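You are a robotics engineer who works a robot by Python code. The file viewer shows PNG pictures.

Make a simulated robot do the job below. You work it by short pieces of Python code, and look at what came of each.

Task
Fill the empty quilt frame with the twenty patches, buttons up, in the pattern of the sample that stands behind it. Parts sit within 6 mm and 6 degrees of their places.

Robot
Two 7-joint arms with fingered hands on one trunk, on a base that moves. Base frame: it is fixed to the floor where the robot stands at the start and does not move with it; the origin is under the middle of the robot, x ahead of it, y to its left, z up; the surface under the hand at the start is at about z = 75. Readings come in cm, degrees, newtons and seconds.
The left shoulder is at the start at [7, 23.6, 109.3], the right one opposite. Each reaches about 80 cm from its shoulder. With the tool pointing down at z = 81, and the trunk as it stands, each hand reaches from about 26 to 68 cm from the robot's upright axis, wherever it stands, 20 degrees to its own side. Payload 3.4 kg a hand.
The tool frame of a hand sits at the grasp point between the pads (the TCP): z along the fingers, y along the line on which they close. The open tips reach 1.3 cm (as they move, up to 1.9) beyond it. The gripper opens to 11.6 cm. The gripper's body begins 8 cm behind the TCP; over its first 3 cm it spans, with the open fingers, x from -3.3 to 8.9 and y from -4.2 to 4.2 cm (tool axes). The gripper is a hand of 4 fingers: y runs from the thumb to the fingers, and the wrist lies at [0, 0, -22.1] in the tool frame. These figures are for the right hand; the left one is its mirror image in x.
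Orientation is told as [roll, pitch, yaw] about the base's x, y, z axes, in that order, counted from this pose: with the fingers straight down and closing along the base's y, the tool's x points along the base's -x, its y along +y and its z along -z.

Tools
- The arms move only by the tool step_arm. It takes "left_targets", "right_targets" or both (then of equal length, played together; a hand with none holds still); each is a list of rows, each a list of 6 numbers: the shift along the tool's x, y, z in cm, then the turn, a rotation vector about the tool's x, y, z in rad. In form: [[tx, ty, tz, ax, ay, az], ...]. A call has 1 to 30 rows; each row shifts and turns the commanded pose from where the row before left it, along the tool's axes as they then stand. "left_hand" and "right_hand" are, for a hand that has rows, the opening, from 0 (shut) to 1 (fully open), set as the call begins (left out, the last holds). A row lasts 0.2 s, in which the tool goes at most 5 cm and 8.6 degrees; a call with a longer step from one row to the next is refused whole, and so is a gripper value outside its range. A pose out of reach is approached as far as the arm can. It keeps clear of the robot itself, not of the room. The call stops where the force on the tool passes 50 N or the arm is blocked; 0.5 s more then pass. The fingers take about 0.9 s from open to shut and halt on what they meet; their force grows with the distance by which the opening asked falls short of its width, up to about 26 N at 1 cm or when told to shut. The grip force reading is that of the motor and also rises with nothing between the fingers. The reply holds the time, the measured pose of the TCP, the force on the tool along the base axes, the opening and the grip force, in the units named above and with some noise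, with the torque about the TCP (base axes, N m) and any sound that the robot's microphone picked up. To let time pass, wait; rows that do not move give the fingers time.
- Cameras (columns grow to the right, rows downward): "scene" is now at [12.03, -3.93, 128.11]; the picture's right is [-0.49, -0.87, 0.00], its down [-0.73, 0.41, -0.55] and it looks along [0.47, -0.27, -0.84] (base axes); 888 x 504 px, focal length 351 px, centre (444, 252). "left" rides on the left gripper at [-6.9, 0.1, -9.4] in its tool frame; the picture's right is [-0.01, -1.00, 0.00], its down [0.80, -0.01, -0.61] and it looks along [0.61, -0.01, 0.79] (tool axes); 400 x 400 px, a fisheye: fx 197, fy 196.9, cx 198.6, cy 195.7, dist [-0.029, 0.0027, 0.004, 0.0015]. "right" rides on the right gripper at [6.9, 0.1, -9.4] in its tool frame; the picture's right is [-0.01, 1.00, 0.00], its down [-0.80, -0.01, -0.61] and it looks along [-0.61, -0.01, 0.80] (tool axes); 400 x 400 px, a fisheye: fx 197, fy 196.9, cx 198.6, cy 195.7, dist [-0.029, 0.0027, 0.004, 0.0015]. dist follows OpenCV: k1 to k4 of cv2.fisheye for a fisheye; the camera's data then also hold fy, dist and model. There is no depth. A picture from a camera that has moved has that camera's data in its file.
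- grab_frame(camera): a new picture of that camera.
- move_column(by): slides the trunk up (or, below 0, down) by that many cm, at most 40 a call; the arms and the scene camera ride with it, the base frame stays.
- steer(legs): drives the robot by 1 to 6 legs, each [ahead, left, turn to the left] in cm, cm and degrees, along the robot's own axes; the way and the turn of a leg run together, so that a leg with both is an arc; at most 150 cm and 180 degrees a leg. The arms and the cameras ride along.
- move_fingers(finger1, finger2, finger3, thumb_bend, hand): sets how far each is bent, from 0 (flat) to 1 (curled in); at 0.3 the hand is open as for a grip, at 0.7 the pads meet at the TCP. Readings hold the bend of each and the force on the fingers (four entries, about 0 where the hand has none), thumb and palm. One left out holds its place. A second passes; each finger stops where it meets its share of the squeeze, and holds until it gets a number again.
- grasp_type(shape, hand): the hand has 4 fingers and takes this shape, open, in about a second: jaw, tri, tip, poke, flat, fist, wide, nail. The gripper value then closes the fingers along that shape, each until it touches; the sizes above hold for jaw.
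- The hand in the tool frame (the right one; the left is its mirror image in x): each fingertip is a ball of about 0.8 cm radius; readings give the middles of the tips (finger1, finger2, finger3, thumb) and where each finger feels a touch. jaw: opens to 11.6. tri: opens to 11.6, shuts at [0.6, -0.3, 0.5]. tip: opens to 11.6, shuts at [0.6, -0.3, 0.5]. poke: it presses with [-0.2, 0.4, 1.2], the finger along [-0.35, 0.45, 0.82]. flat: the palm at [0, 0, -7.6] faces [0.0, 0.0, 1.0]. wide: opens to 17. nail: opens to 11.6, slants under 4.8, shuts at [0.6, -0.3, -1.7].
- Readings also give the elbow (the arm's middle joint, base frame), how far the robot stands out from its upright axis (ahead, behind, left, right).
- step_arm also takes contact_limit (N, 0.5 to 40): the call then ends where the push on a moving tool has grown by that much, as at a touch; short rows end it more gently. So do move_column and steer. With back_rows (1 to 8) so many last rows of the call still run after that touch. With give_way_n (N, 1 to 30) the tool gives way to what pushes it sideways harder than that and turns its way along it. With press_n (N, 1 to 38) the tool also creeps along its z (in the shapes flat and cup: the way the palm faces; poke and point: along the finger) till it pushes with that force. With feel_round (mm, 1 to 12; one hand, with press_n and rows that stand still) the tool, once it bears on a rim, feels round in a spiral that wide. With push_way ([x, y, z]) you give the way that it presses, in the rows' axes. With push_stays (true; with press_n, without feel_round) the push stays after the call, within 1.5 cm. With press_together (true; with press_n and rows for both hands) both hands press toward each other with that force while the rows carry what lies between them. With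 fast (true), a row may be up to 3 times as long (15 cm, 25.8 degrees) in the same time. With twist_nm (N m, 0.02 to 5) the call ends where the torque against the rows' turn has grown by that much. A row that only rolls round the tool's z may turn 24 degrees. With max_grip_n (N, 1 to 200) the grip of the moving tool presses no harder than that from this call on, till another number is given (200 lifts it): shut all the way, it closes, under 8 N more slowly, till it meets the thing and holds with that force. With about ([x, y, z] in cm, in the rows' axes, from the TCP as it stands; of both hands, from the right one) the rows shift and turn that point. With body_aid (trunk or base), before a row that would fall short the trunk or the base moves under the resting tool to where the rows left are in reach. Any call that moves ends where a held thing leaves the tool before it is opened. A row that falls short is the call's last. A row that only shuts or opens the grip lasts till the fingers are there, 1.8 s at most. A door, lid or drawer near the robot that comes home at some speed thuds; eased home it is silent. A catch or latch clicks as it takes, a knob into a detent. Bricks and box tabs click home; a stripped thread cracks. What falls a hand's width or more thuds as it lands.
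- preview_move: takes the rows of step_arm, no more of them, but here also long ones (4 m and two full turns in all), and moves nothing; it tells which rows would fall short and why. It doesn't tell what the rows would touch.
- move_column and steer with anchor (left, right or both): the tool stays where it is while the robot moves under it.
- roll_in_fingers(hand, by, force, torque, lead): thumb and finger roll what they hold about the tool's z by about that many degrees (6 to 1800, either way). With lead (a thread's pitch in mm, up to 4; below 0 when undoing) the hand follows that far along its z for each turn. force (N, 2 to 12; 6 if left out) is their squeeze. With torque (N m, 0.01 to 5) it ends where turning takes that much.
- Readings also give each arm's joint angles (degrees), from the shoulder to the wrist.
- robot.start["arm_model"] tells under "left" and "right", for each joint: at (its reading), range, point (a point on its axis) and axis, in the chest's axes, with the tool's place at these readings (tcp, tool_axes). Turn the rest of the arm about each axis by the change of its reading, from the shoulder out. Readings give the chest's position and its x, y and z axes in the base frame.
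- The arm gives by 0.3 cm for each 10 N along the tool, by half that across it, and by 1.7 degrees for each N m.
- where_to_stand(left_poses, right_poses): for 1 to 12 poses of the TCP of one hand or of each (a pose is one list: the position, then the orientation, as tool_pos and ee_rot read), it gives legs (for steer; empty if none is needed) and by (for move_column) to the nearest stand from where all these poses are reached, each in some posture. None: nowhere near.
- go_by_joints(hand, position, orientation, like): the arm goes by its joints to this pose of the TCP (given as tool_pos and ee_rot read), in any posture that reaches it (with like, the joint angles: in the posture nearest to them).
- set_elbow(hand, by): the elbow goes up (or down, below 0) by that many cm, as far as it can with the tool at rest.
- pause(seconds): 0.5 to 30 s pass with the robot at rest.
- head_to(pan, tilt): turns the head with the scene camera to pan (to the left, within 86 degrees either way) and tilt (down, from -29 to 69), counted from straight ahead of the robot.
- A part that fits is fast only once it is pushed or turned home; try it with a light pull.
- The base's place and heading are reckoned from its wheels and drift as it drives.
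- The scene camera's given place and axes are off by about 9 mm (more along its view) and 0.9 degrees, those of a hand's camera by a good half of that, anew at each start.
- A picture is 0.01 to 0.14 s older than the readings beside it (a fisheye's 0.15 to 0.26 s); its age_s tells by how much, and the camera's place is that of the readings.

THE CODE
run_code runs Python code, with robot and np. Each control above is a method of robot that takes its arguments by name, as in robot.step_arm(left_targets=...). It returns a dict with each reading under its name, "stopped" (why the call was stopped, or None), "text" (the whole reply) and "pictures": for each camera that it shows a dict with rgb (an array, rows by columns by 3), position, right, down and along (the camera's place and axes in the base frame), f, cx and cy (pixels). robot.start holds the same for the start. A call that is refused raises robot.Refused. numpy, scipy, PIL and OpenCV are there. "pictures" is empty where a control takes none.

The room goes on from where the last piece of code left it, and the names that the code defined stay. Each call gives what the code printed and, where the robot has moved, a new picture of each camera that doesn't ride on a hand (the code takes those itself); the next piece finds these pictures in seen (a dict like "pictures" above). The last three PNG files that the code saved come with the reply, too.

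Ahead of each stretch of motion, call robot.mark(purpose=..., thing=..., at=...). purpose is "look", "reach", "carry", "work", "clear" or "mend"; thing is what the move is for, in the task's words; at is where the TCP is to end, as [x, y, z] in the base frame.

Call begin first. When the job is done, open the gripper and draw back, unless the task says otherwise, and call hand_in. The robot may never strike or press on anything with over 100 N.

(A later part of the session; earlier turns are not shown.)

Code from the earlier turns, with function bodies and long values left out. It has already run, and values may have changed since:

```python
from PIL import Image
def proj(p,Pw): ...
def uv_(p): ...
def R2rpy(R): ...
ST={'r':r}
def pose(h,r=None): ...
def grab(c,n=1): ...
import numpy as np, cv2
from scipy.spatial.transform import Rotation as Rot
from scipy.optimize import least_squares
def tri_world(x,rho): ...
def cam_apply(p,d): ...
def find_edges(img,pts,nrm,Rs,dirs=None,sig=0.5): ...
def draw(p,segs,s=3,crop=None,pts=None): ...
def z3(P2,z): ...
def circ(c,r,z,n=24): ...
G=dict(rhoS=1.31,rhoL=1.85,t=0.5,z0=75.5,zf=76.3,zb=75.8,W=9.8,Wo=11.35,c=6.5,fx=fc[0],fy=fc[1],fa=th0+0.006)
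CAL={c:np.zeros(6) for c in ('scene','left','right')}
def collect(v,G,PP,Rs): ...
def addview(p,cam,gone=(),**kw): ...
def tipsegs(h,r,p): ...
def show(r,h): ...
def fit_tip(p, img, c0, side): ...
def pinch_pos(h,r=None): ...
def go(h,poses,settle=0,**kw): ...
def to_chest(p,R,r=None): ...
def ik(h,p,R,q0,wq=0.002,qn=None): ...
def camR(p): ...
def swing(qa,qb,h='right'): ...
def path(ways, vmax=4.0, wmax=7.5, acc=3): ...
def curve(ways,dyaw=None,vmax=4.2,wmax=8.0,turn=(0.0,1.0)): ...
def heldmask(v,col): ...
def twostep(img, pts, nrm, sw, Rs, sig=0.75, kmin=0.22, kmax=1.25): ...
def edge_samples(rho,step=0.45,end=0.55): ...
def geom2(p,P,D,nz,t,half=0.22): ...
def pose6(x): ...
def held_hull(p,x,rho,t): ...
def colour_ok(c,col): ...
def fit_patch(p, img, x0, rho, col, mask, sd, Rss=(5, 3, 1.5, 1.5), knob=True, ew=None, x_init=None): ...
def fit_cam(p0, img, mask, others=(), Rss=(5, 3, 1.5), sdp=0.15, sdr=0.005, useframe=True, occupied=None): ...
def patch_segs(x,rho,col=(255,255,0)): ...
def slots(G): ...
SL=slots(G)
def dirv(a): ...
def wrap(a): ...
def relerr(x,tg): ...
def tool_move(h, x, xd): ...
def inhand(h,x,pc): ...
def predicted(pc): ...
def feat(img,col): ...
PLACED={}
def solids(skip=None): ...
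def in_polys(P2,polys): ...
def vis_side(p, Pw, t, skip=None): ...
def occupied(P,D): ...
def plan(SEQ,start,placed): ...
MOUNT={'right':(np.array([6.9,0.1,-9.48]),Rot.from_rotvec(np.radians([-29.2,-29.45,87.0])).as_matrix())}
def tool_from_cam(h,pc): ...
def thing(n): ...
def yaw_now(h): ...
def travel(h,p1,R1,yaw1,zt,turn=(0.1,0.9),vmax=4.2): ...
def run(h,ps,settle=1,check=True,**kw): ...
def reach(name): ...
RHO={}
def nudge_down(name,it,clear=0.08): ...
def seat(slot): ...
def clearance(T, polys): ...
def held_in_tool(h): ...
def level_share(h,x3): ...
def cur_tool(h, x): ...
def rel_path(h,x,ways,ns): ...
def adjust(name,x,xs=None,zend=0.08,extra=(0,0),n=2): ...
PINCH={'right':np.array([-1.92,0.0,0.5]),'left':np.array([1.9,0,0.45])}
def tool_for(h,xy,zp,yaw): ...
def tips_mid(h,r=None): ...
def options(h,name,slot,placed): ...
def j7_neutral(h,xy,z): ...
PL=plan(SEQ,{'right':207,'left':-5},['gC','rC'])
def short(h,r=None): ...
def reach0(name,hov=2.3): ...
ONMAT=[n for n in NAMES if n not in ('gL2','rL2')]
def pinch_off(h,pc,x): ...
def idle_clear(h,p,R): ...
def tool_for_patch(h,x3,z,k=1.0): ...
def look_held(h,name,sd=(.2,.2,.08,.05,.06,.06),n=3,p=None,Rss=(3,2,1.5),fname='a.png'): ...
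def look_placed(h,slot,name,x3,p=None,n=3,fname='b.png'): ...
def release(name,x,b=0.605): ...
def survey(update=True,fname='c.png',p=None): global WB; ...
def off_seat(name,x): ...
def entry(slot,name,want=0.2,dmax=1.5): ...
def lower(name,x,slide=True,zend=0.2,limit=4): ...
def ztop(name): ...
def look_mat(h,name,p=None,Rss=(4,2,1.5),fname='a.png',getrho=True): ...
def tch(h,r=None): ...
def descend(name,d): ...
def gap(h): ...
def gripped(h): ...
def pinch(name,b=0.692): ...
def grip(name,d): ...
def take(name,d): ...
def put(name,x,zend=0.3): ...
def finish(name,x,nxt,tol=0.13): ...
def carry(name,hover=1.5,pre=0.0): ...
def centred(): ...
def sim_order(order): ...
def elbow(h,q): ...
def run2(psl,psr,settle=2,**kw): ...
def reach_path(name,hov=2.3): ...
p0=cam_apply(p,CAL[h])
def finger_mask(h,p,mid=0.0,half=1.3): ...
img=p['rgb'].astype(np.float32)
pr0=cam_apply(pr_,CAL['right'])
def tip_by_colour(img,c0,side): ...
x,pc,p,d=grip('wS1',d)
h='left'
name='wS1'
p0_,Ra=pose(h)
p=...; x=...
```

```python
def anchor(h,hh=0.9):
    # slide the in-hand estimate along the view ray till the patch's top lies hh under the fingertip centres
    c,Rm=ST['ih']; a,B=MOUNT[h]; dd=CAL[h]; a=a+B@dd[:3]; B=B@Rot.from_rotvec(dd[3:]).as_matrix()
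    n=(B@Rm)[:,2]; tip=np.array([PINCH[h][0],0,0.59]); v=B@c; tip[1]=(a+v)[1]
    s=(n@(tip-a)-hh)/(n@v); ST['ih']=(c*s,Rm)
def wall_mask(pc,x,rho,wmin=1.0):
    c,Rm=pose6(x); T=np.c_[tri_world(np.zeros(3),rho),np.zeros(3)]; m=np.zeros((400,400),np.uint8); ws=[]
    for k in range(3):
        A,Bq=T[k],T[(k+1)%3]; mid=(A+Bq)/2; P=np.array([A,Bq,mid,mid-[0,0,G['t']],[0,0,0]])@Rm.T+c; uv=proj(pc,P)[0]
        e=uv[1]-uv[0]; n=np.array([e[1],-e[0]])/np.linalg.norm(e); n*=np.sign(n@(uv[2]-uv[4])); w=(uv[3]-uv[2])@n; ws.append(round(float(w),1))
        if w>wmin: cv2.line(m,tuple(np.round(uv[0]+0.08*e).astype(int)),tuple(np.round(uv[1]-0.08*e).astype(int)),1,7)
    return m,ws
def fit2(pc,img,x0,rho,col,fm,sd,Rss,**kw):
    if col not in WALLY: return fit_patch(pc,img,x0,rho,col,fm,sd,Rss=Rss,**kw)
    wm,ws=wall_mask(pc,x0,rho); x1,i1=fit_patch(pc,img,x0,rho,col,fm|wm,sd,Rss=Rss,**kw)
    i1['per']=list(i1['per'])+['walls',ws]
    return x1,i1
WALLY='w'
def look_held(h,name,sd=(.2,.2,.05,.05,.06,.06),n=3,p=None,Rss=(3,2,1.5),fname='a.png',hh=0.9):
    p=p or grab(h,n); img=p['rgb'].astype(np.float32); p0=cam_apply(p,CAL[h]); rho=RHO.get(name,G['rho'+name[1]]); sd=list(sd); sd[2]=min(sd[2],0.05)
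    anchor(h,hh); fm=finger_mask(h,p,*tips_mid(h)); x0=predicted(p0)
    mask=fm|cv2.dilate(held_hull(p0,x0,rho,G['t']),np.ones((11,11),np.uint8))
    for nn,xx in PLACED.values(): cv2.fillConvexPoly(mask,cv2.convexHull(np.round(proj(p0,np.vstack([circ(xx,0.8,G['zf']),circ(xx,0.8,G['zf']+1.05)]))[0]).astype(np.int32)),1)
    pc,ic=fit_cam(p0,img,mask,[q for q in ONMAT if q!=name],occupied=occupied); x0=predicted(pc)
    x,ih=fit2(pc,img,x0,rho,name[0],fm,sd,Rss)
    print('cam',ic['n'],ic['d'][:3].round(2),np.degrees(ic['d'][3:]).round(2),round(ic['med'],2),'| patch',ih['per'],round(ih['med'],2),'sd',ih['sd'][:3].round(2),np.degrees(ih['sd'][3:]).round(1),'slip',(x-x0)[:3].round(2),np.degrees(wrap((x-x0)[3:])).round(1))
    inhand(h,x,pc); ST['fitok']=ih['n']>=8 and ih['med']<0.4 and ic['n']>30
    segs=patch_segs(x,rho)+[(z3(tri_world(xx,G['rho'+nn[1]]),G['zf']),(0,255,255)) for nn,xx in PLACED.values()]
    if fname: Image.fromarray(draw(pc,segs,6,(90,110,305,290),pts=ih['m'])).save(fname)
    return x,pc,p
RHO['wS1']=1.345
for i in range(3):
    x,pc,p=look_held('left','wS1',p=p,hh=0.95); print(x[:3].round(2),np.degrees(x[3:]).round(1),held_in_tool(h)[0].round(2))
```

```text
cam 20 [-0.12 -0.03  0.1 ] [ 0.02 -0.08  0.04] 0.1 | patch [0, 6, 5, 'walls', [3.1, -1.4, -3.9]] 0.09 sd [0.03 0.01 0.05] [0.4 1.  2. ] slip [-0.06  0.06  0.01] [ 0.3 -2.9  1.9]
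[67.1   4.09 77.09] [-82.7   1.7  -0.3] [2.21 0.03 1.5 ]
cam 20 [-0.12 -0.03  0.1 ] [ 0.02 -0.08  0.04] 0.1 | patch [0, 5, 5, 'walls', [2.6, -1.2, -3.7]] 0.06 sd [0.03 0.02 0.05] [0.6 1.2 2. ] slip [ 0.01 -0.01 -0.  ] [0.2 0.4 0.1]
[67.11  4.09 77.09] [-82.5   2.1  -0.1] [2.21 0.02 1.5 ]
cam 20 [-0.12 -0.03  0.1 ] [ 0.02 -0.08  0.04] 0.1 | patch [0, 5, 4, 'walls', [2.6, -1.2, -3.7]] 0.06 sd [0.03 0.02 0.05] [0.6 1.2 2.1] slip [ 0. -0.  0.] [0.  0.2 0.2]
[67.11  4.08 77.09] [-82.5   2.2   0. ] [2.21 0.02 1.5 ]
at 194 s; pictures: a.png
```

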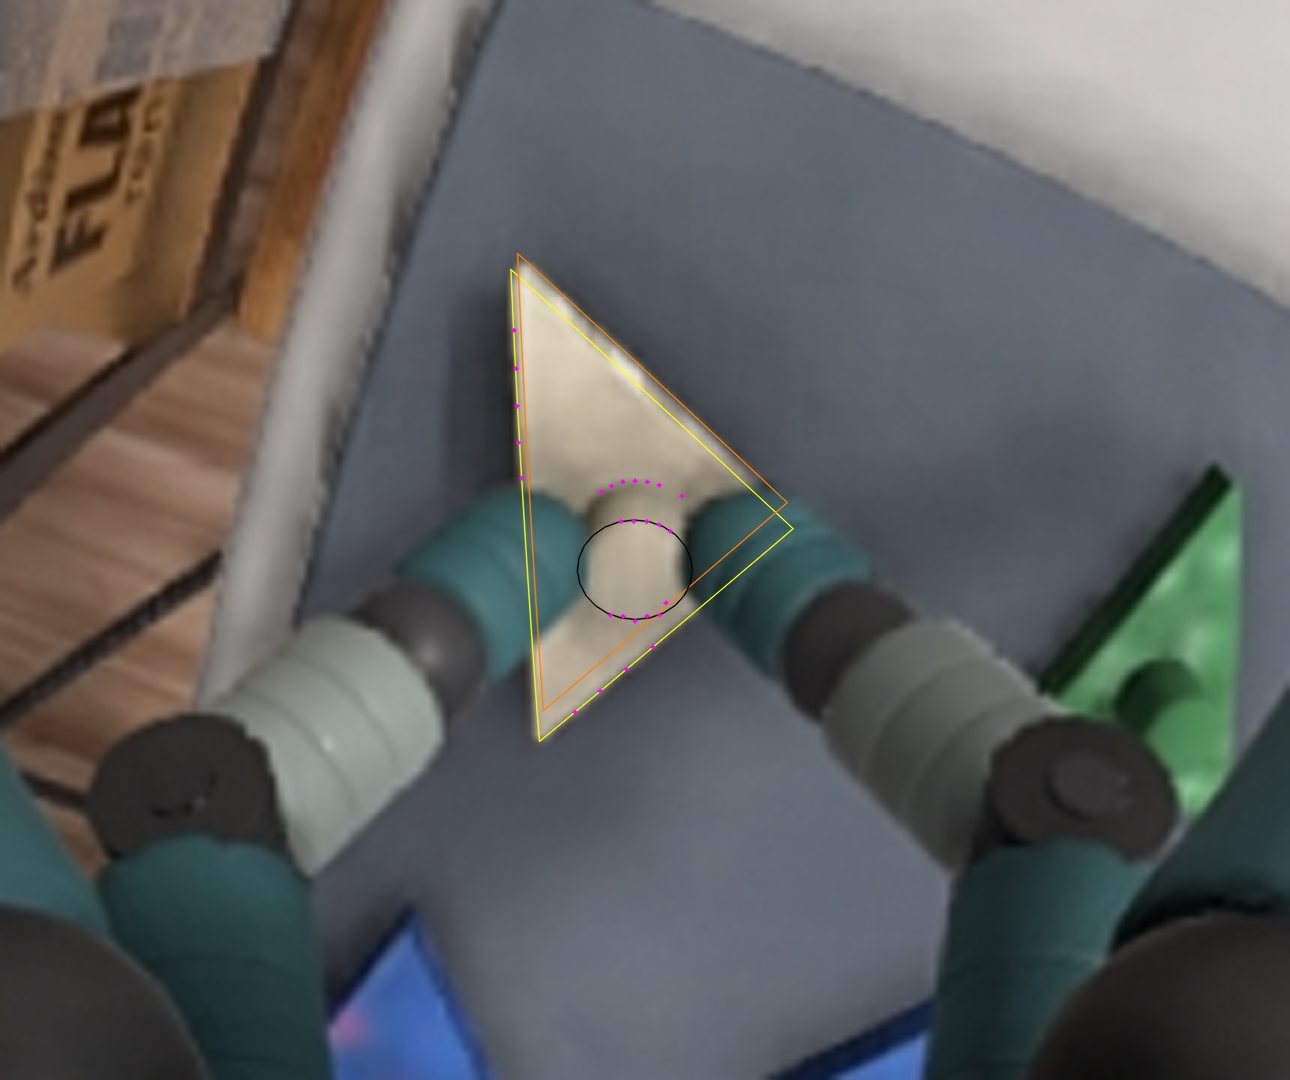

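```python
def carry(name,hover=1.5,gentle=True):
    h,slot,y0,y1,off=PL[name]; xe,c=entry(slot,name); ST['entry']=xe
    k=level_share(h,xe); p1,R1=tool_for_patch(h,xe,G['zf']+hover,k); yy=R2rpy(R1)[2]; y1=y1+(yy-y1+180)%360-180
    ps=travel(h,p1,R1,y1,82.6)
    if gentle: ps=[ps[0],(ps[0][0]+[0,0,0.12],ps[0][1]),(ps[0][0]+[0,0,0.4],ps[0][1])]+[q for i,q in enumerate(ps[1:]) if i>0 or q[0][2]>ps[0][0][2]+0.6]
    robot.mark(purpose='carry',thing=thing(name),at=[float(q) for q in p1-[0,0,hover]])
    if name in ONMAT: ONMAT.remove(name)
    r=run(h,ps,settle=3); short(h); print('aim',p1.round(2),len(ps)-1,'rows; entry offset',(xe-SL[slot])[:2].round(2),round(np.degrees(xe[2]-SL[slot][2])),'clear',round(c,2),'level',k)
    if r['stopped']: ST['yaw_'+h]=yaw_now(h); raise RuntimeError('stopped')
    ST['yaw_'+h]=y1
    x,pc,p=look_held(h,name,sd=(.25,.25,.1,.05,.1,.1),Rss=(5,3,2,1.5)); print(relerr(x,SL[slot]),'| from entry',relerr(x,xe),'in tool',held_in_tool(h)[0].round(2))
    return x,pc,p
x,pc,p=carry('wS1',gentle=False); print(tch('left'),uv_(np.array(ST['r']['left_elbow'])))
```

```text
t 198.0 [29.83, -19.17, 80.77] [-0.1, -10.0, 57.1] F [0.23, -0.36, -0.56] tips [1.88, 1.17, 0.57] [1.89, -1.38, 0.62] ff [3.6, 3.6] q [85, 10, -114, 121, -107, 81, 96]
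aim [ 29.93 -19.23  80.78] 14 rows; entry offset [ 1.18 -0.72] -18 clear 0.18 level 1
cam 84 [-0.1   0.07  0.02] [-0.01 -0.05  0.07] 0.12 | patch [0, 4, 4, 'walls', [2.6, -1.1, -3.8]] 0.13 sd [0.03 0.03 0.05] [0.8 1.4 2.4] slip [-0.04 -0.06  0.01] [-0.2  1.5 -1. ]
along apex 1.20 across -0.38 z 1.58 yaw -18.4 tilt 1.7 -1.1 | from entry along apex -0.13 across -0.01 z 1.58 yaw -0.4 tilt 1.7 -1.1 in tool [2.25 0.02 1.44]
[[0.07, -0.57, -0.14], [0.15, 0.66, -0.16]] [ 41.9  12.2 113.3]
at 198 s; pictures: scene, a.png
```

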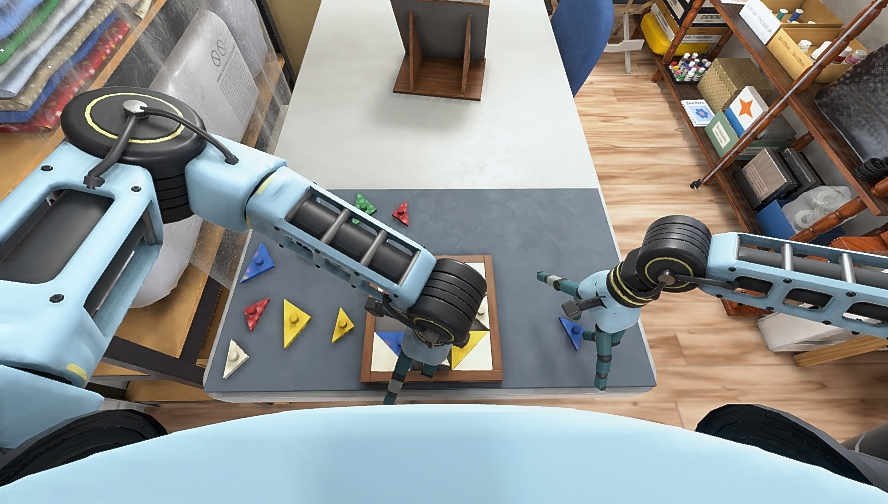

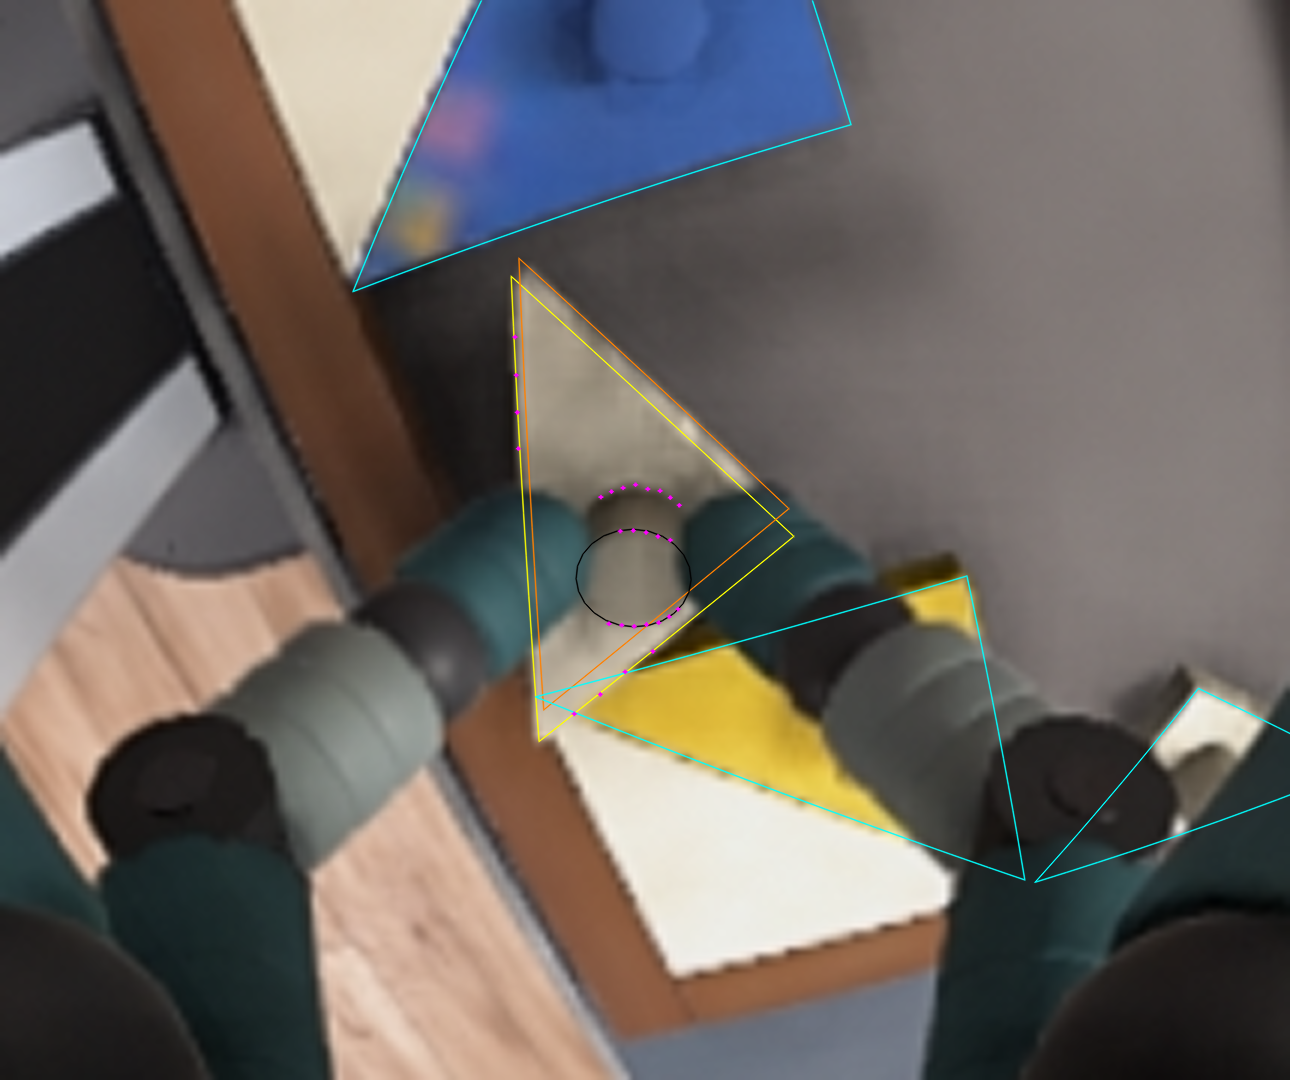

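```python
x,pc,p=put('wS1',x,zend=0.33); print(tch('left'),held_in_tool('left')[0].round(2))
```

```text
t 200.4 [28.21, -18.21, 79.48] [1.2, -8.3, 75.5] F [0.29, 0.43, -0.19] tips [1.88, 1.17, 0.57] [1.89, -1.38, 0.62] ff [3.5, 3.6] q [81, 13, -114, 122, -107, 80, 113]
cam 92 [ 0.15 -0.1   0.03] [ 0.05 -0.13  0.47] 0.13 | patch [0, 5, 4, 'walls', [3.0, -1.3, -3.9]] 0.18 sd [0.02 0.03 0.05] [0.4 1.  2. ] slip [-0.01  0.01  0.01] [-0.1 -0.7  0.5]
along apex 0.05 across 0.04 z 0.33 yaw -0.4 tilt -0.6 0.7 | from seat: along apex 0.17 across 0.04 z 0.33 yaw -0.4 tilt -0.6 0.7 level 1 off 0.17
[[0.05, -0.62, 0.04], [0.04, 0.65, -0.14]] [2.25 0.03 1.44]
at 200 s; pictures: scene, a.png
```

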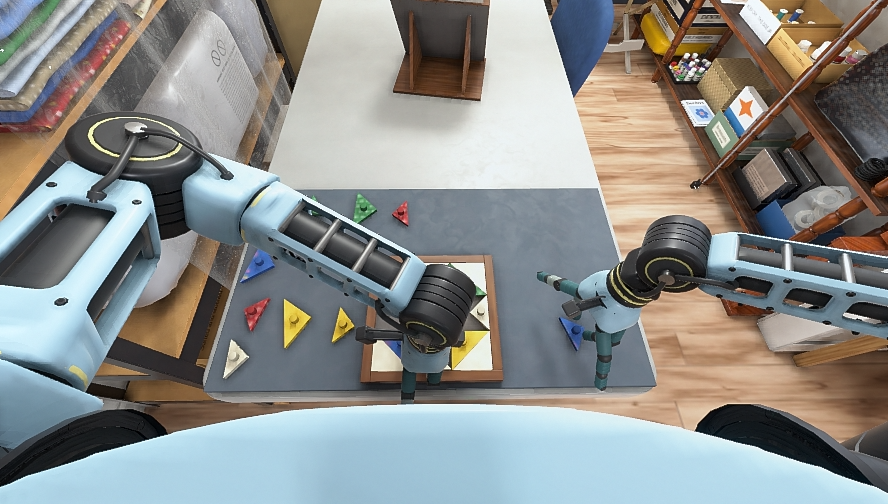

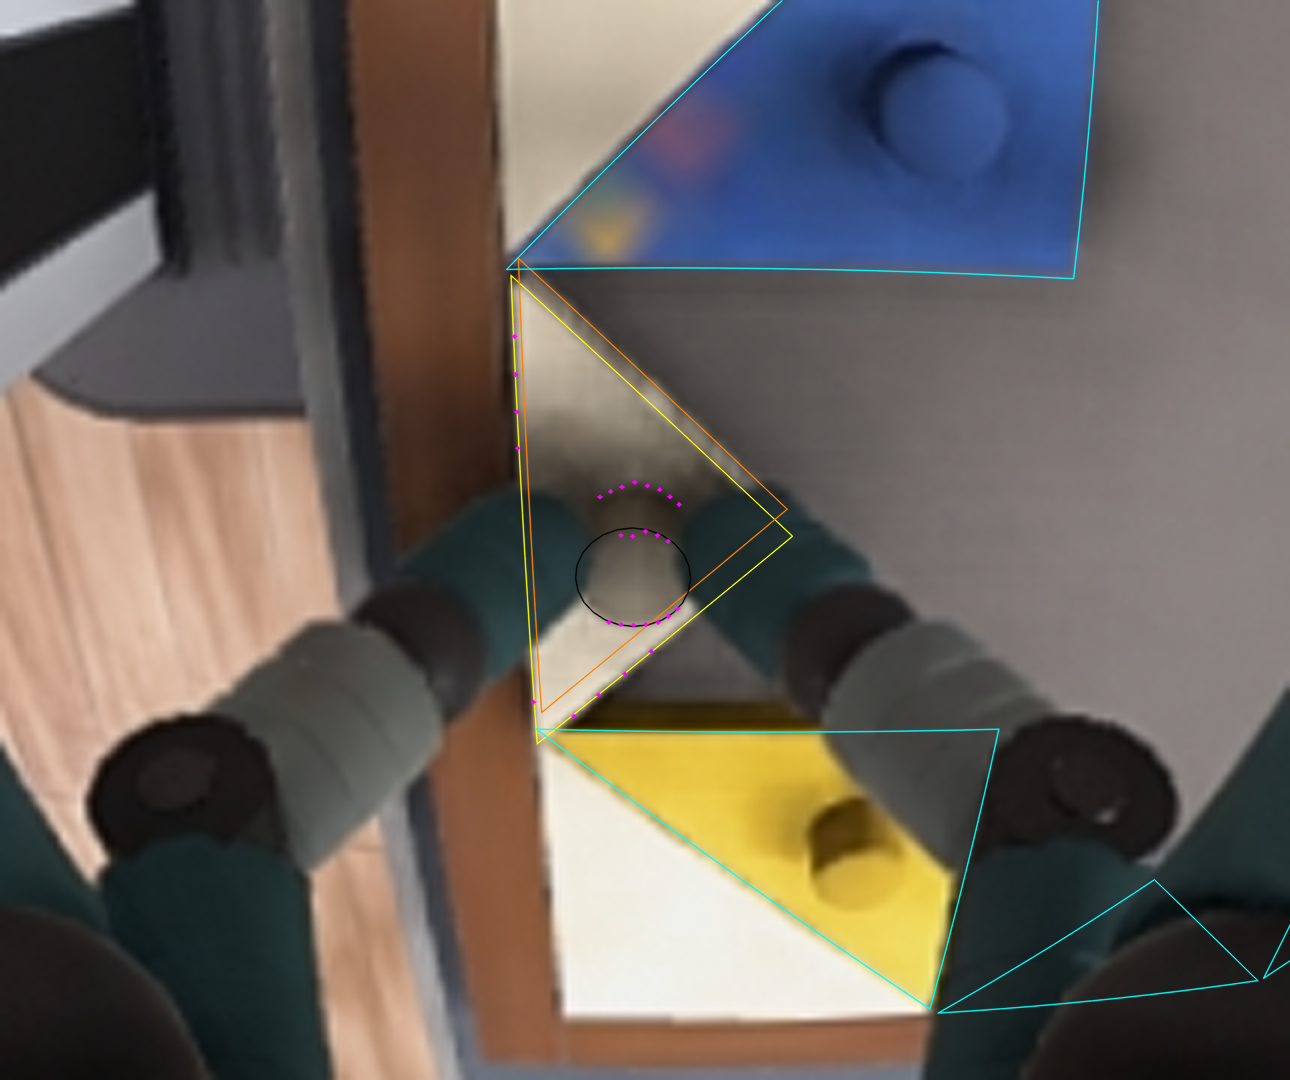

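```python
def look_placed(h,slot,name,x3,p=None,n=3,fname='b.png'):
    p=p or grab(h,n); img=p['rgb'].astype(np.float32); p0=cam_apply(p,CAL[h]); rho=RHO.get(name,G['rho'+name[1]])
    fm=finger_mask(h,p,*tips_mid(h)); x0=np.r_[x3[:2],G['zf'],x3[2],0,0]; mask=fm.copy()
    for nn,xx in PLACED.values(): cv2.fillConvexPoly(mask,cv2.convexHull(np.round(proj(p0,np.vstack([circ(xx,0.8,G['zf']),circ(xx,0.8,G['zf']+1.05)]))[0]).astype(np.int32)),1)
    pc,ic=fit_cam(p0,img,mask,ONMAT,occupied=occupied)
    x,ih=fit2(pc,img,x0,rho,name[0],fm,[.15,.15,.03,.03,.01,.01],(3,2,1.5),skip=slot)
    print('placed: cam',ic['n'],round(ic['med'],2),'| patch',ih['per'],round(ih['med'],2),relerr(x,SL[slot]))
    PLACED[slot]=(name,x[[0,1,3]].copy())
    segs=[(z3(tri_world(xx,G['rho'+nn[1]]),G['zf']),(0,255,255)) for nn,xx in PLACED.values()]
    if fname: Image.fromarray(draw(pc,segs,4,(60,85,340,305),pts=ih['m'])).save(fname)
    return x,pc,p
xl,pcl,pl_,dl=finish('wS1',x,'yL2',tol=0.2); print(uv_(np.array(ST['r']['left_elbow'])))
```

```text
t 201.5 [28.21, -18.21, 79.48] [1.3, -8.3, 75.5] F [0.01, 0.2, -0.1] tips [1.9, 1.91, 0.47] [1.89, -1.78, 0.49] ff [0.0, 0.0] q [81, 13, -114, 122, -107, 80, 113]
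placed: cam 94 0.14 | patch [0, 7, 5, 'walls', [2.8, -1.2, -3.7]] 0.22 along apex -0.03 across -0.03 z 0.00 yaw -0.5 tilt 0.4 -0.0
t 204.4 [41.07, 3.26, 79.52] [0.0, -11.9, 88.4] F [0.35, 0.12, -0.32] tips [1.9, 1.91, 0.47] [1.89, -1.78, 0.49] ff [0.0, 0.1] q [91, 64, -124, 130, -114, 77, 84]
aim [41.15  3.18 79.82] 9 rows
cam 64 [ 0.02 -0.02  0.01] 0.12 | patch [7, 18, 7] 0.21 moved [-0.03 -0.02] -0.3 rho 1.891 | from pinch [-0.4   0.05 -2.08]
survey cam 242 [-0.06 -0.06 -0.11] 0.13
gC [12, 18, 1] [-0.05 0.03 0.2] was [-0.02 0.03 0.5]
rC [0, 18, 12] [-0.04 0.06 0.1] was [-0.03 0.01 -0.1]
yC [12, 18, 12] [-0.01 0.06 -0.1] was [-0.02 0.08 -0.3]
bC [12, 15, 11] [0.01 -0.08 0.2] was [-0.02 -0.08 0.2]
wT [8, 8, 8] [-0.09 0.02 -0.5] was [-0.08 0.03 -0.5]
gs [8, 0, 5] [-0.21 -0.20 -0.2] was [-0.09 -0.03 -0.7]
rE [12, 18, 0] [0.00 -0.17 -0.0] was [-0.00 -0.10 -0.3]
wR [8, 12, 8] [-0.06 -0.01 0.0] was [-0.06 0.00 -0.0]
wB [8, 12, 8] [0.00 -0.02 -0.1] was [-0.03 -0.03 -0.5]
[ 28.5  33.7 115.2]
at 204 s; pictures: scene, b.png, a.png, c.png
```

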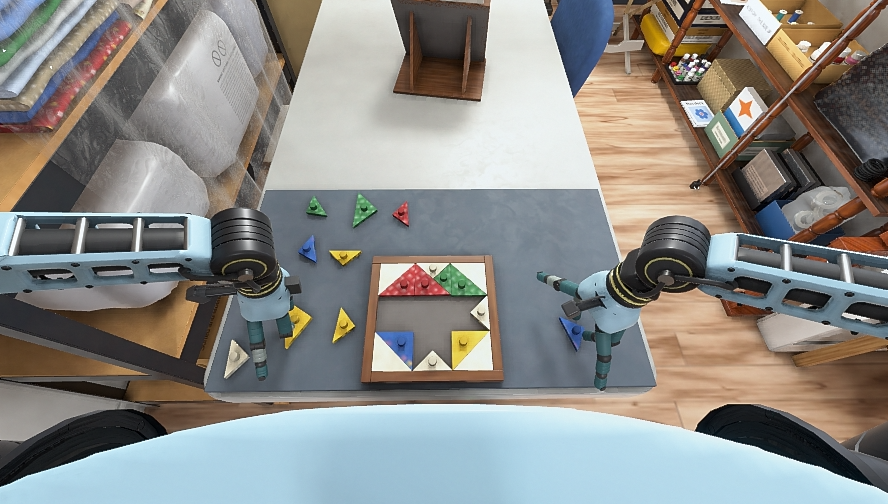

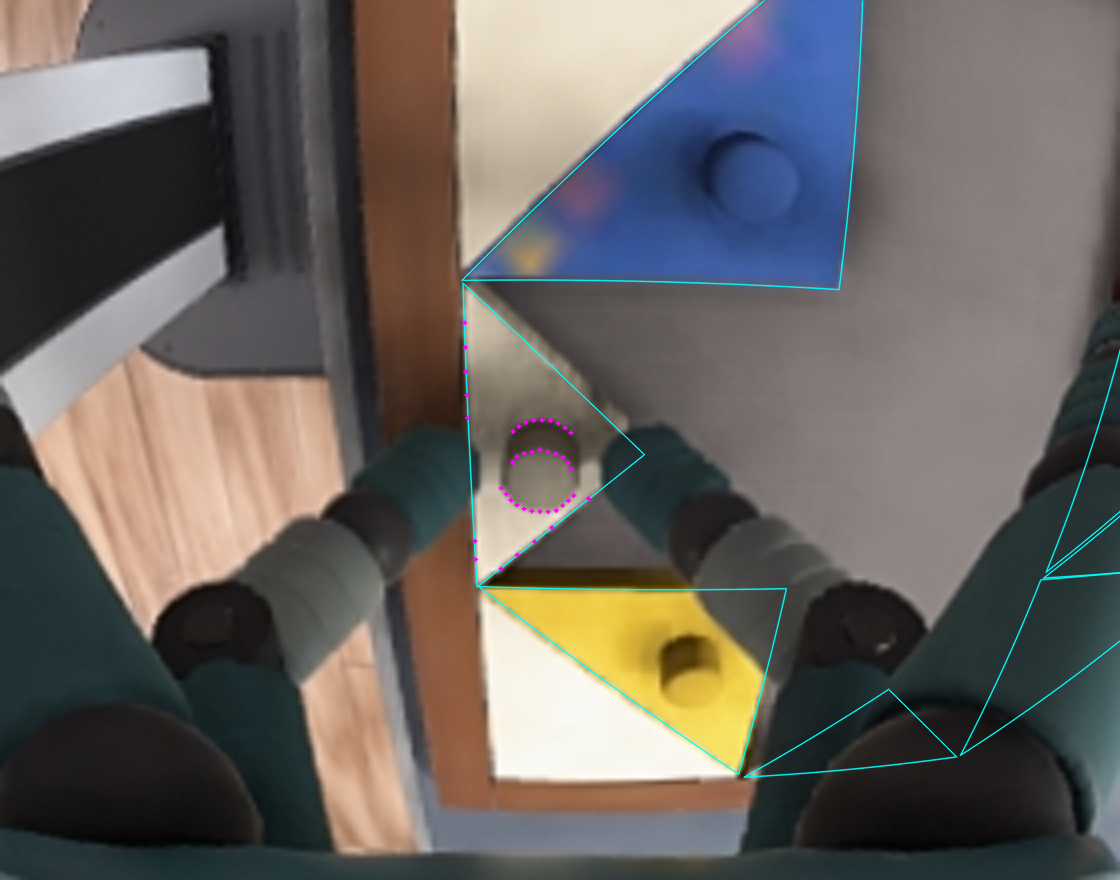

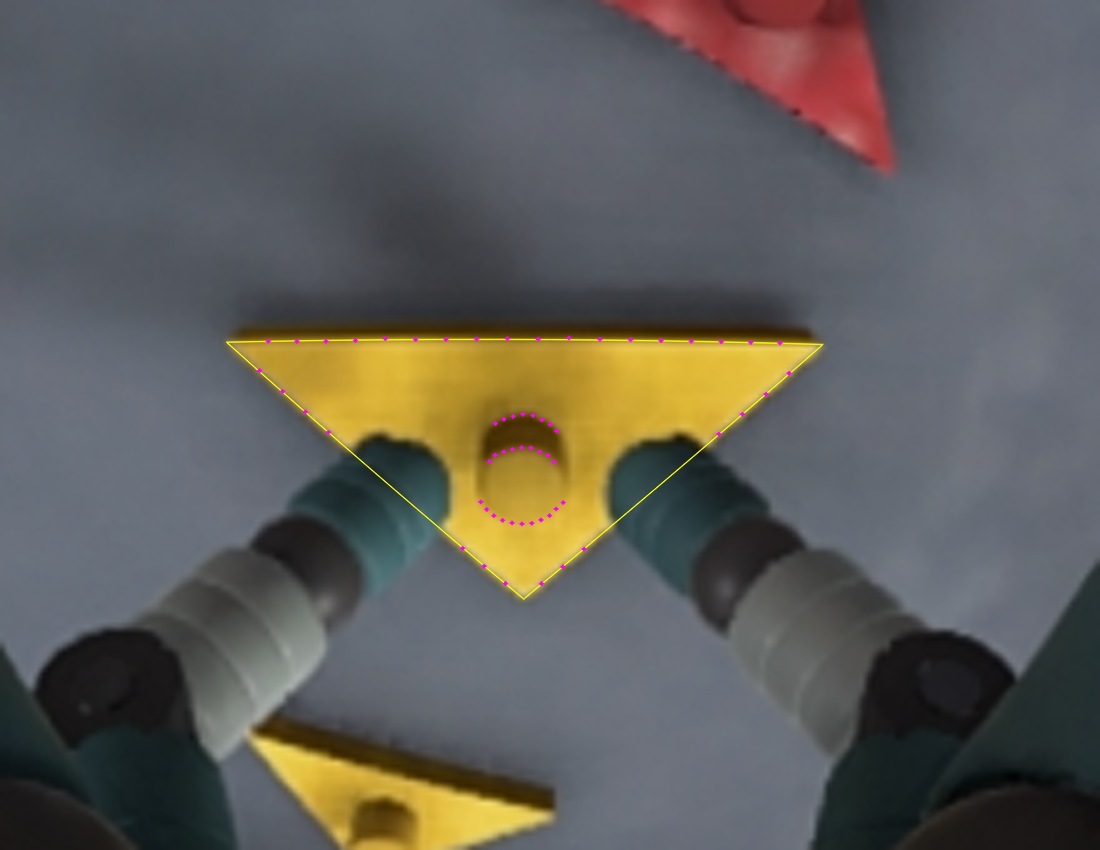

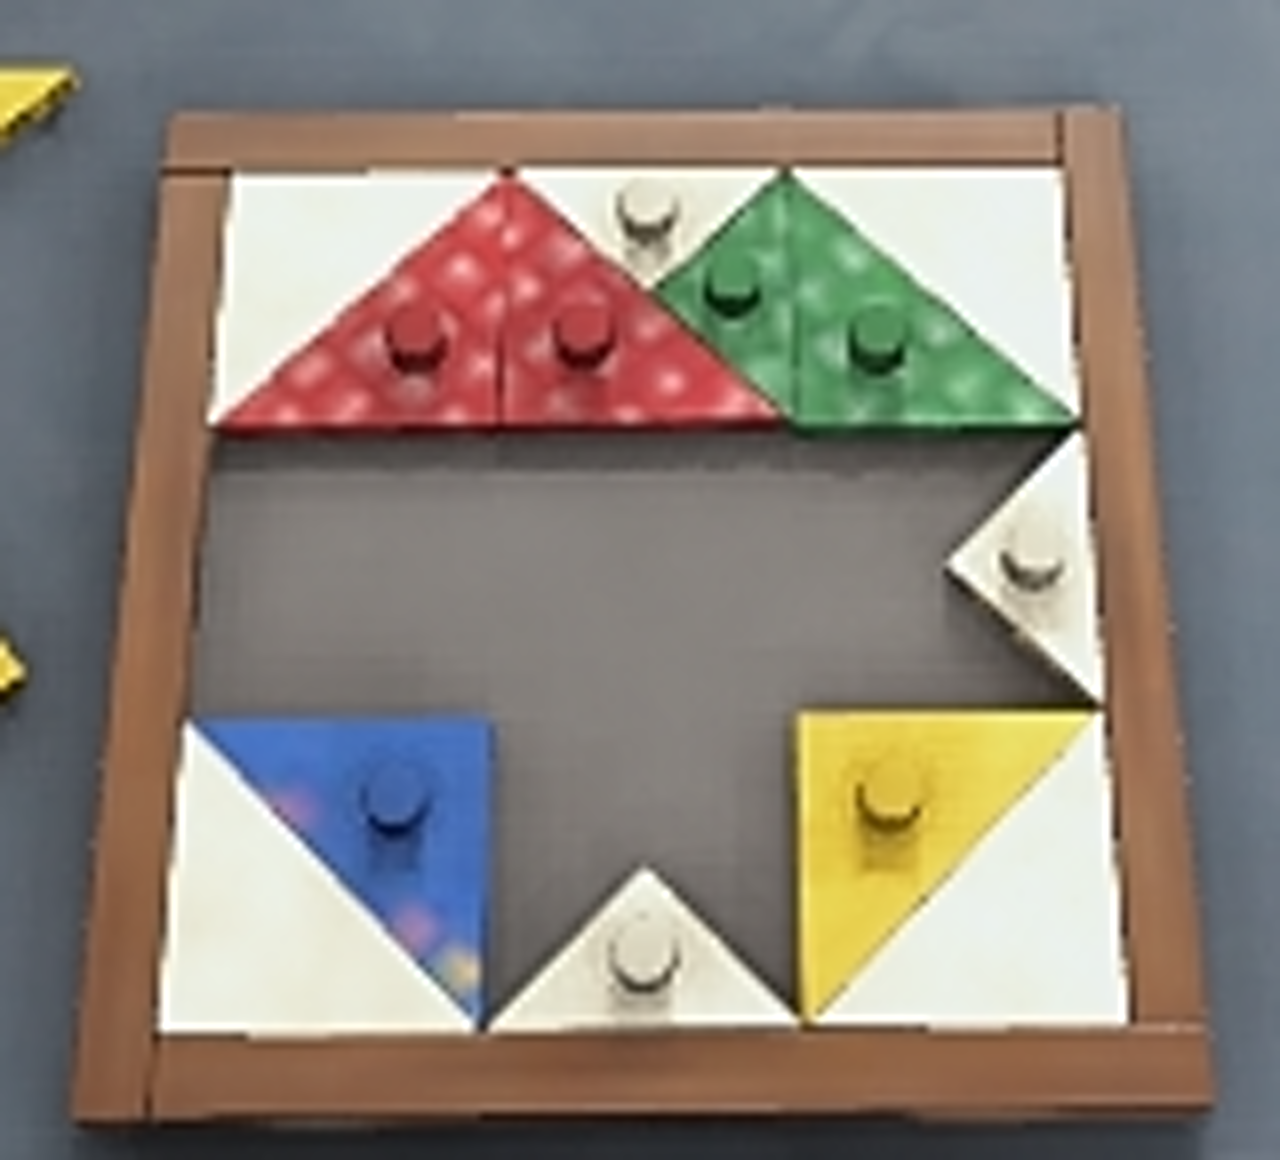

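```python
GRIPZ=1.0
def lower(name,x,slide=True,zend=0.3,limit=4,over=0.1):
    h,slot=PL[name][:2]; xe=ST['entry']; xs=seat(slot); k=min(level_share(h,xe),level_share(h,xs)); zf=G['zf']
    ways=[tool_for_patch(h,xe,zf+0.95,k),tool_for_patch(h,xe,zf+zend+0.06,k)]; ns=[2,2]
    if slide:
        u=xs[:2]-xe[:2]; L=np.linalg.norm(u); xo=xs+np.r_[u/max(L,1e-6)*over,0]
        ways+=[tool_for_patch(h,xo,zf+zend-0.04,k)]; ns+=[2+int(L/0.4)]
    ps=rel_path(h,x,ways,ns)
    r=run(h,ps,settle=2,check=False,contact_limit=limit); short(h)
    x,pc,p=look_held(h,name); print(relerr(x,SL[slot]),'| from seat:',relerr(x,xs),'level',k,'off',round(off_seat(name,x),2),'touch',tch(h))
    return x,pc,p
def put(name,x,zend=0.33):
    h,slot=PL[name][:2]
    assert ST['fitok'] and np.linalg.norm(x[:2]-ST['entry'][:2])<0.7 and np.abs(np.degrees(x[4:6])).max()<12
    return lower(name,x,zend=zend)
x,pc,p,d=look_mat('right','bS2')
robot.mark(purpose='reach',thing=thing('bS2'),at=[float(q) for q in pose('right')[0]+d+[0,0,GRIPZ]])
x,pc,p=take('bS2',d)
```

```text
cam 21 [-0.   -0.03  0.1 ] 0.12 | patch [8, 10, 6] 0.21 moved [-0.05 -0.03] -0.3 rho 1.32 | from pinch [ 0.02 -0.14 -2.99]
t 206.1 [26.42, -44.15, 78.46] [0.1, 12.0, -84.9] F [0.05, 0.0, 0.22] tips [-1.93, 1.82, 0.46] [-1.79, -1.7, 0.52] ff [0.0, 0.0] q [70, 78, -106, 132, -108, 60, -144]
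cam 0 [0. 0. 0.] 9 | patch [4, 8, 3] 0.31 moved [0.   0.04] 0.2 rho 1.32 | from pinch [-0.06 -0.04 -0.99]
t 207.1 [26.19, -44.1, 78.68] [0.2, 11.7, -84.8] F [-0.26, -0.55, 3.49] tips [-1.82, 1.61, 0.73] [-1.9, -1.63, 0.6] ff [4.7, 3.5] q [71, 78, -106, 132, -108, 60, -144]
touch [[-0.27, 0.26, 0.78], [-0.02, -0.15, 1.03]]
t 208.1 [26.22, -44.13, 78.71] [0.1, 11.8, -84.8] F [-0.01, -1.23, 4.49] tips [-1.93, 1.43, 0.64] [-1.87, -1.54, 0.7] ff [2.4, 2.6] q [71, 78, -106, 132, -108, 60, -143]
touch [[-0.19, -0.15, 0.65], [-0.19, -0.17, 0.89]]
t 208.9 [26.23, -44.13, 78.76] [0.0, 12.0, -84.7] F [0.68, -0.91, 2.49] tips [-1.93, 1.43, 0.64] [-1.85, -1.45, 0.77] ff [2.7, 1.8] q [71, 78, -106, 132, -108, 60, -144]
touch [[-0.2, -0.16, 0.66], [-0.28, 0.02, 0.82]]
t 209.7 [26.3, -43.97, 78.85] [-0.1, 12.1, -85.0] F [-0.11, -0.5, 0.19] tips [-1.92, 1.27, 0.83] [-1.85, -1.45, 0.77] ff [1.2, 1.5] q [71, 78, -106, 132, -108, 60, -143]
touch [[0.18, -0.58, -0.05], [0.07, 0.58, 0.2]]
cam 0 [-0.02  0.04  0.07] 9 | patch [3, 8, 3] 0.42 moved [-0.02 -0.04] 0.7 rho 1.32 | from pinch [-0.03  0.07 -1.46]
Traceback (most recent call last):
  File "code115", line 18, in <module>
    x,pc,p=take('bS2',d)
           ~~~~^^^^^^^^^
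  File "code90", line 28, in take
    assert gripped(h) and ST['fitok'] and ST['it'][2]>-1.15
           ^^^^^^^^^^^^^^^^^^^^^^^^^^^^^^^^^^^^^^^^^^^^^^^^
AssertionError
at 210 s; pictures: scene, a.png
```

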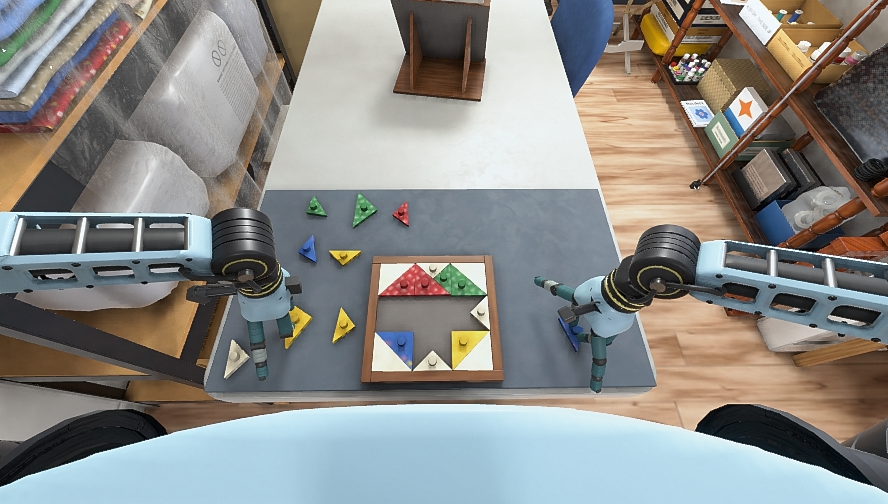

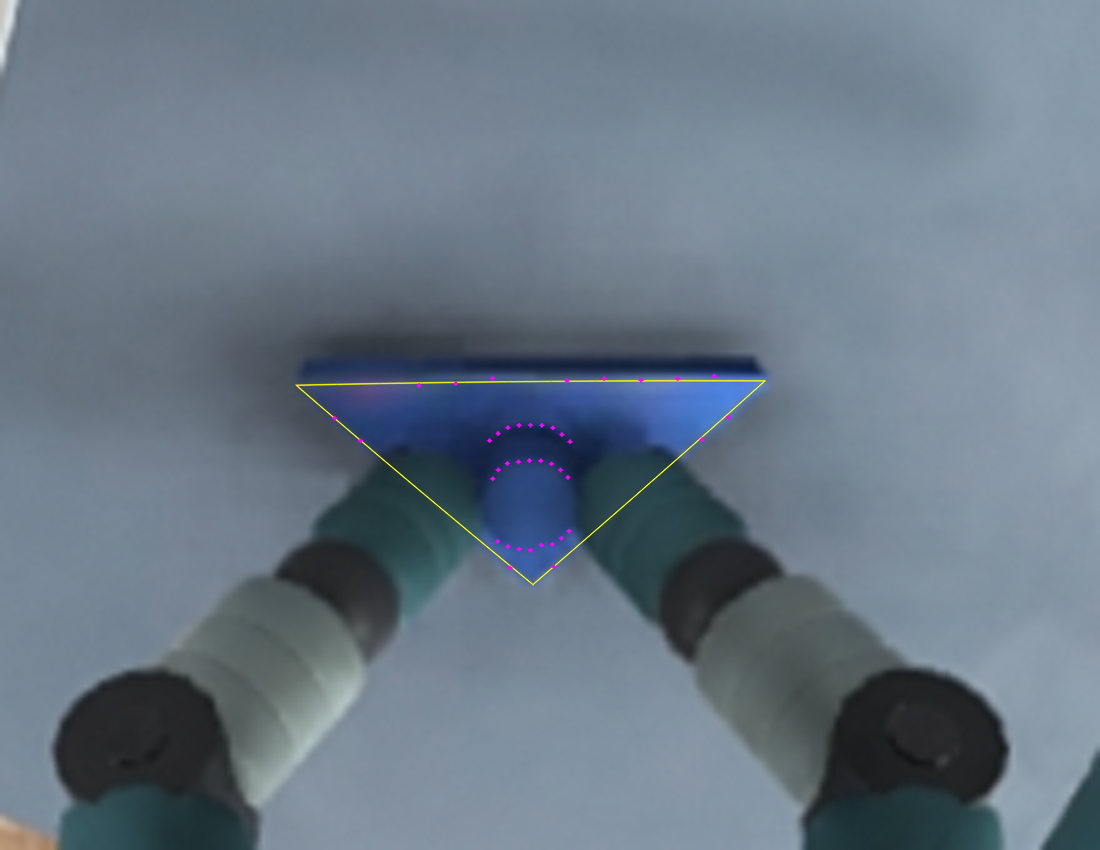

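```python
h='right'; name='bS2'
robot.mark(purpose='carry',thing=thing(name),at=[float(q) for q in tool_for(h,SL['bs'],G['zf']+1.1,256)[0]])
p0_,Ra=pose(h)
r=run(h,[(p0_+[0,0,z],Ra) for z in (0,0.2,0.6)],settle=3,check=False); short(h); print(tch(h))
ONMAT.remove(name)
def anchor(h,hh=0.9):
    c,Rm=ST['ih']; a,B=MOUNT[h]; dd=CAL[h]; a=a+B@dd[:3]; B=B@Rot.from_rotvec(dd[3:]).as_matrix(); f=np.array(ST['r'][h+'_fingertips'])
    n=(B@Rm)[:,2]; tip=np.array([PINCH[h][0],0,0.59+0.8*(f[1:3,2].mean()-0.59)]); v=B@c; tip[1]=(a+v)[1]
    s=(n@(tip-a)-hh)/(n@v); ST['ih']=(c*s,Rm)
for i in range(2):
    x,pc,p=look_held(h,name,sd=(.25,.25,.1,.05,.1,.1)); print(x[:3].round(2),np.degrees(x[3:]).round(1),held_in_tool(h)[0].round(2))
```

```text
t 210.8 [26.29, -44.03, 79.21] [-0.1, 12.2, -85.0] F [-0.16, -0.07, -0.2] tips [-1.92, 1.27, 0.83] [-1.9, -1.32, 0.82] ff [1.7, 1.7] q [71, 78, -106, 133, -107, 61, -144]
[[0.19, -0.54, 0.03], [0.18, 0.53, 0.05]]
cam 9 [-0.01  0.02  0.04] [-0.01 -0.13  0.07] 0.1 | patch [4, 8, 4] 0.23 sd [0.02 0.03 0.04] [0.7 1.5 0.9] slip [ 0.01  0.08 -0.02] [-0.6  0.5  1.1]
[ 26.44 -45.47  77.17] [-85.4   0.5   1.2] [-1.88  0.    1.72]
cam 9 [-0.01  0.02  0.04] [-0.01 -0.13  0.07] 0.09 | patch [4, 9, 4] 0.18 sd [0.02 0.03 0.04] [0.7 1.4 0.9] slip [ 0.   -0.01 -0.02] [-0. -0.  0.]
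[ 26.44 -45.47  77.18] [-85.4   0.5   1.2] [-1.88  0.    1.71]
at 211 s; pictures: scene, a.png
```

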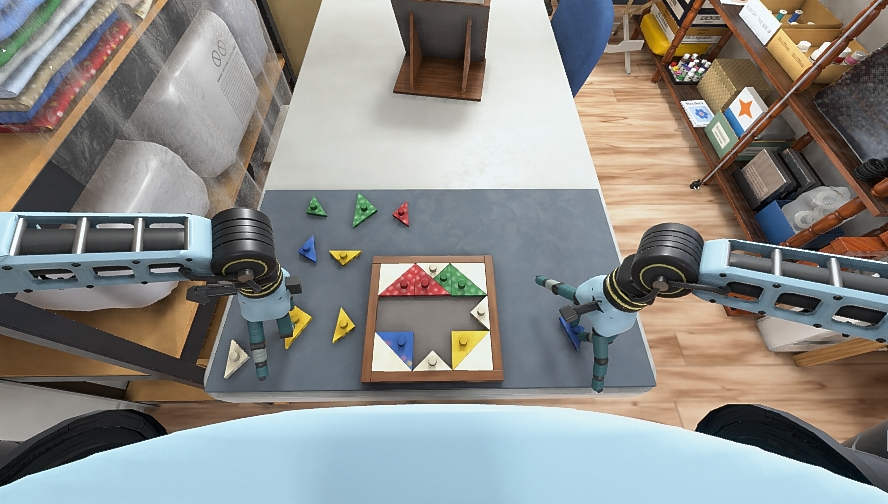

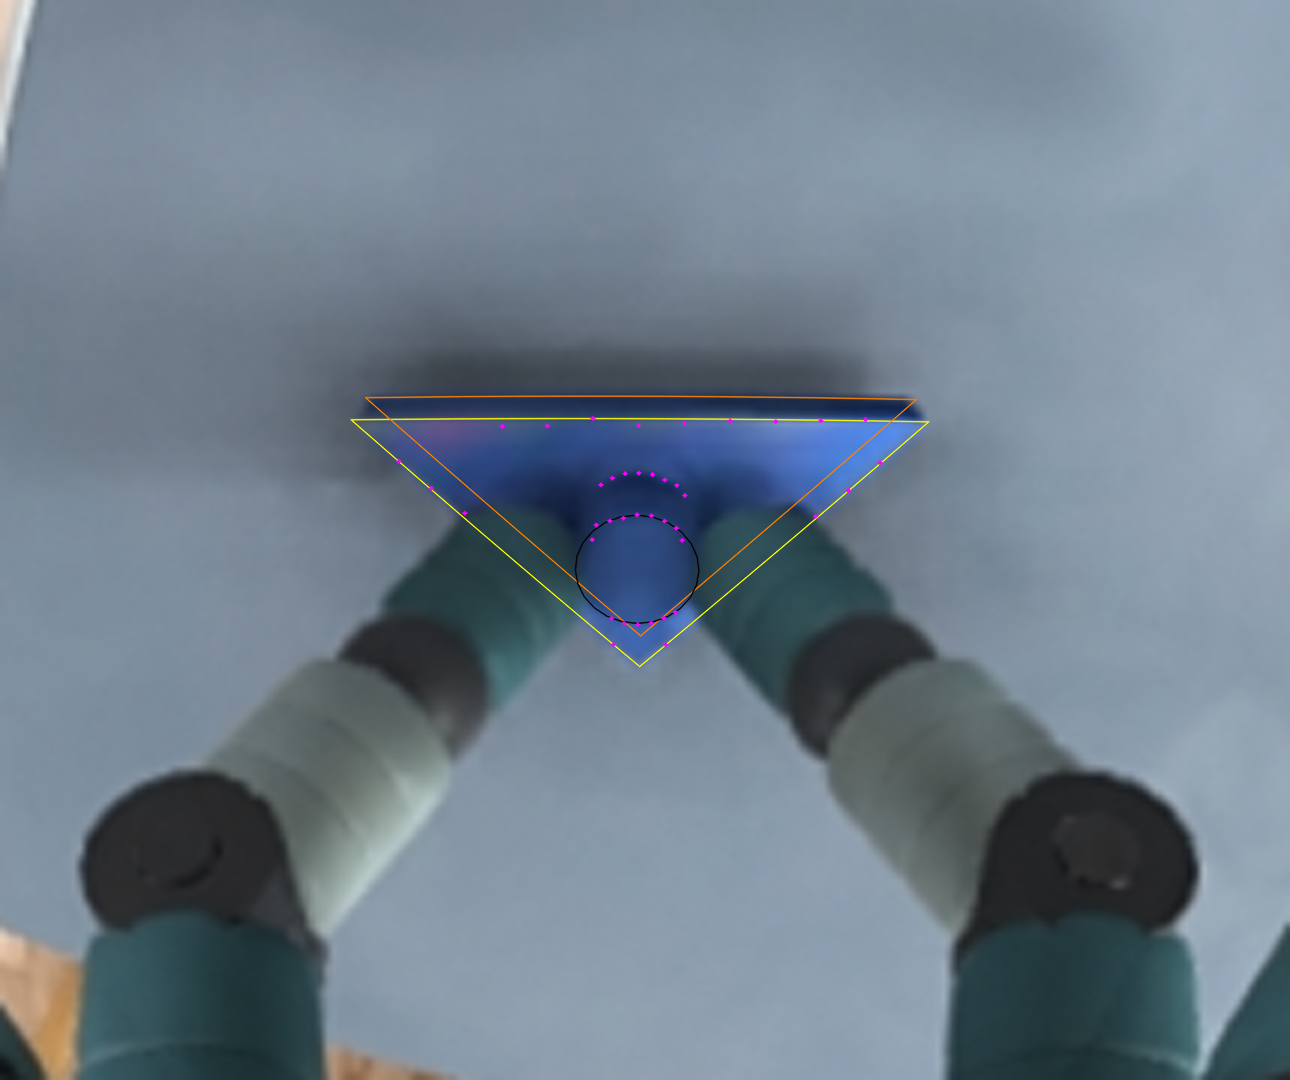

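```python
for i in range(2):
    ST['r']=robot.pause(seconds=1.0); short(h); print(tch(h))
    x,pc,p=look_held(h,name); print(x[:3].round(2),np.degrees(x[3:]).round(1),held_in_tool(h)[0].round(2))
    if min(ST['r']['right_finger forces'][1:3])<1.0: break
```

```text
t 211.8 [26.28, -44.03, 79.22] [-0.1, 12.2, -85.0] F [-0.01, 0.11, -0.1] tips [-1.92, 1.27, 0.83] [-1.9, -1.32, 0.82] ff [1.8, 1.7] q [71, 78, -106, 133, -107, 61, -144]
[[0.22, -0.56, 0.12], [0.18, 0.67, 0.07]]
cam 9 [-0.01  0.02  0.03] [-0.01 -0.13  0.07] 0.06 | patch [4, 8, 4] 0.21 sd [0.02 0.03 0.04] [0.7 1.5 0.9] slip [ 0.   -0.   -0.01] [-0.2 -0.4  0.1]
[ 26.43 -45.46  77.21] [-85.5   0.1   1.4] [-1.88  0.01  1.71]
t 212.8 [26.28, -44.03, 79.22] [-0.1, 12.2, -85.0] F [0.18, 0.12, 0.02] tips [-1.92, 1.27, 0.83] [-1.9, -1.32, 0.82] ff [1.7, 1.7] q [71, 78, -106, 133, -107, 61, -144]
[[0.18, -0.58, 0.02], [0.22, 0.62, 0.11]]
cam 9 [-0.01  0.02  0.03] [-0.   -0.13  0.07] 0.07 | patch [4, 7, 4] 0.18 sd [0.02 0.03 0.04] [0.7 1.3 0.9] slip [ 0.   -0.01 -0.01] [-0.1 -0.3  0.1]
[ 26.43 -45.45  77.2 ] [-85.6  -0.2   1.5] [-1.88  0.01  1.71]
at 213 s; pictures: scene, a.png
```

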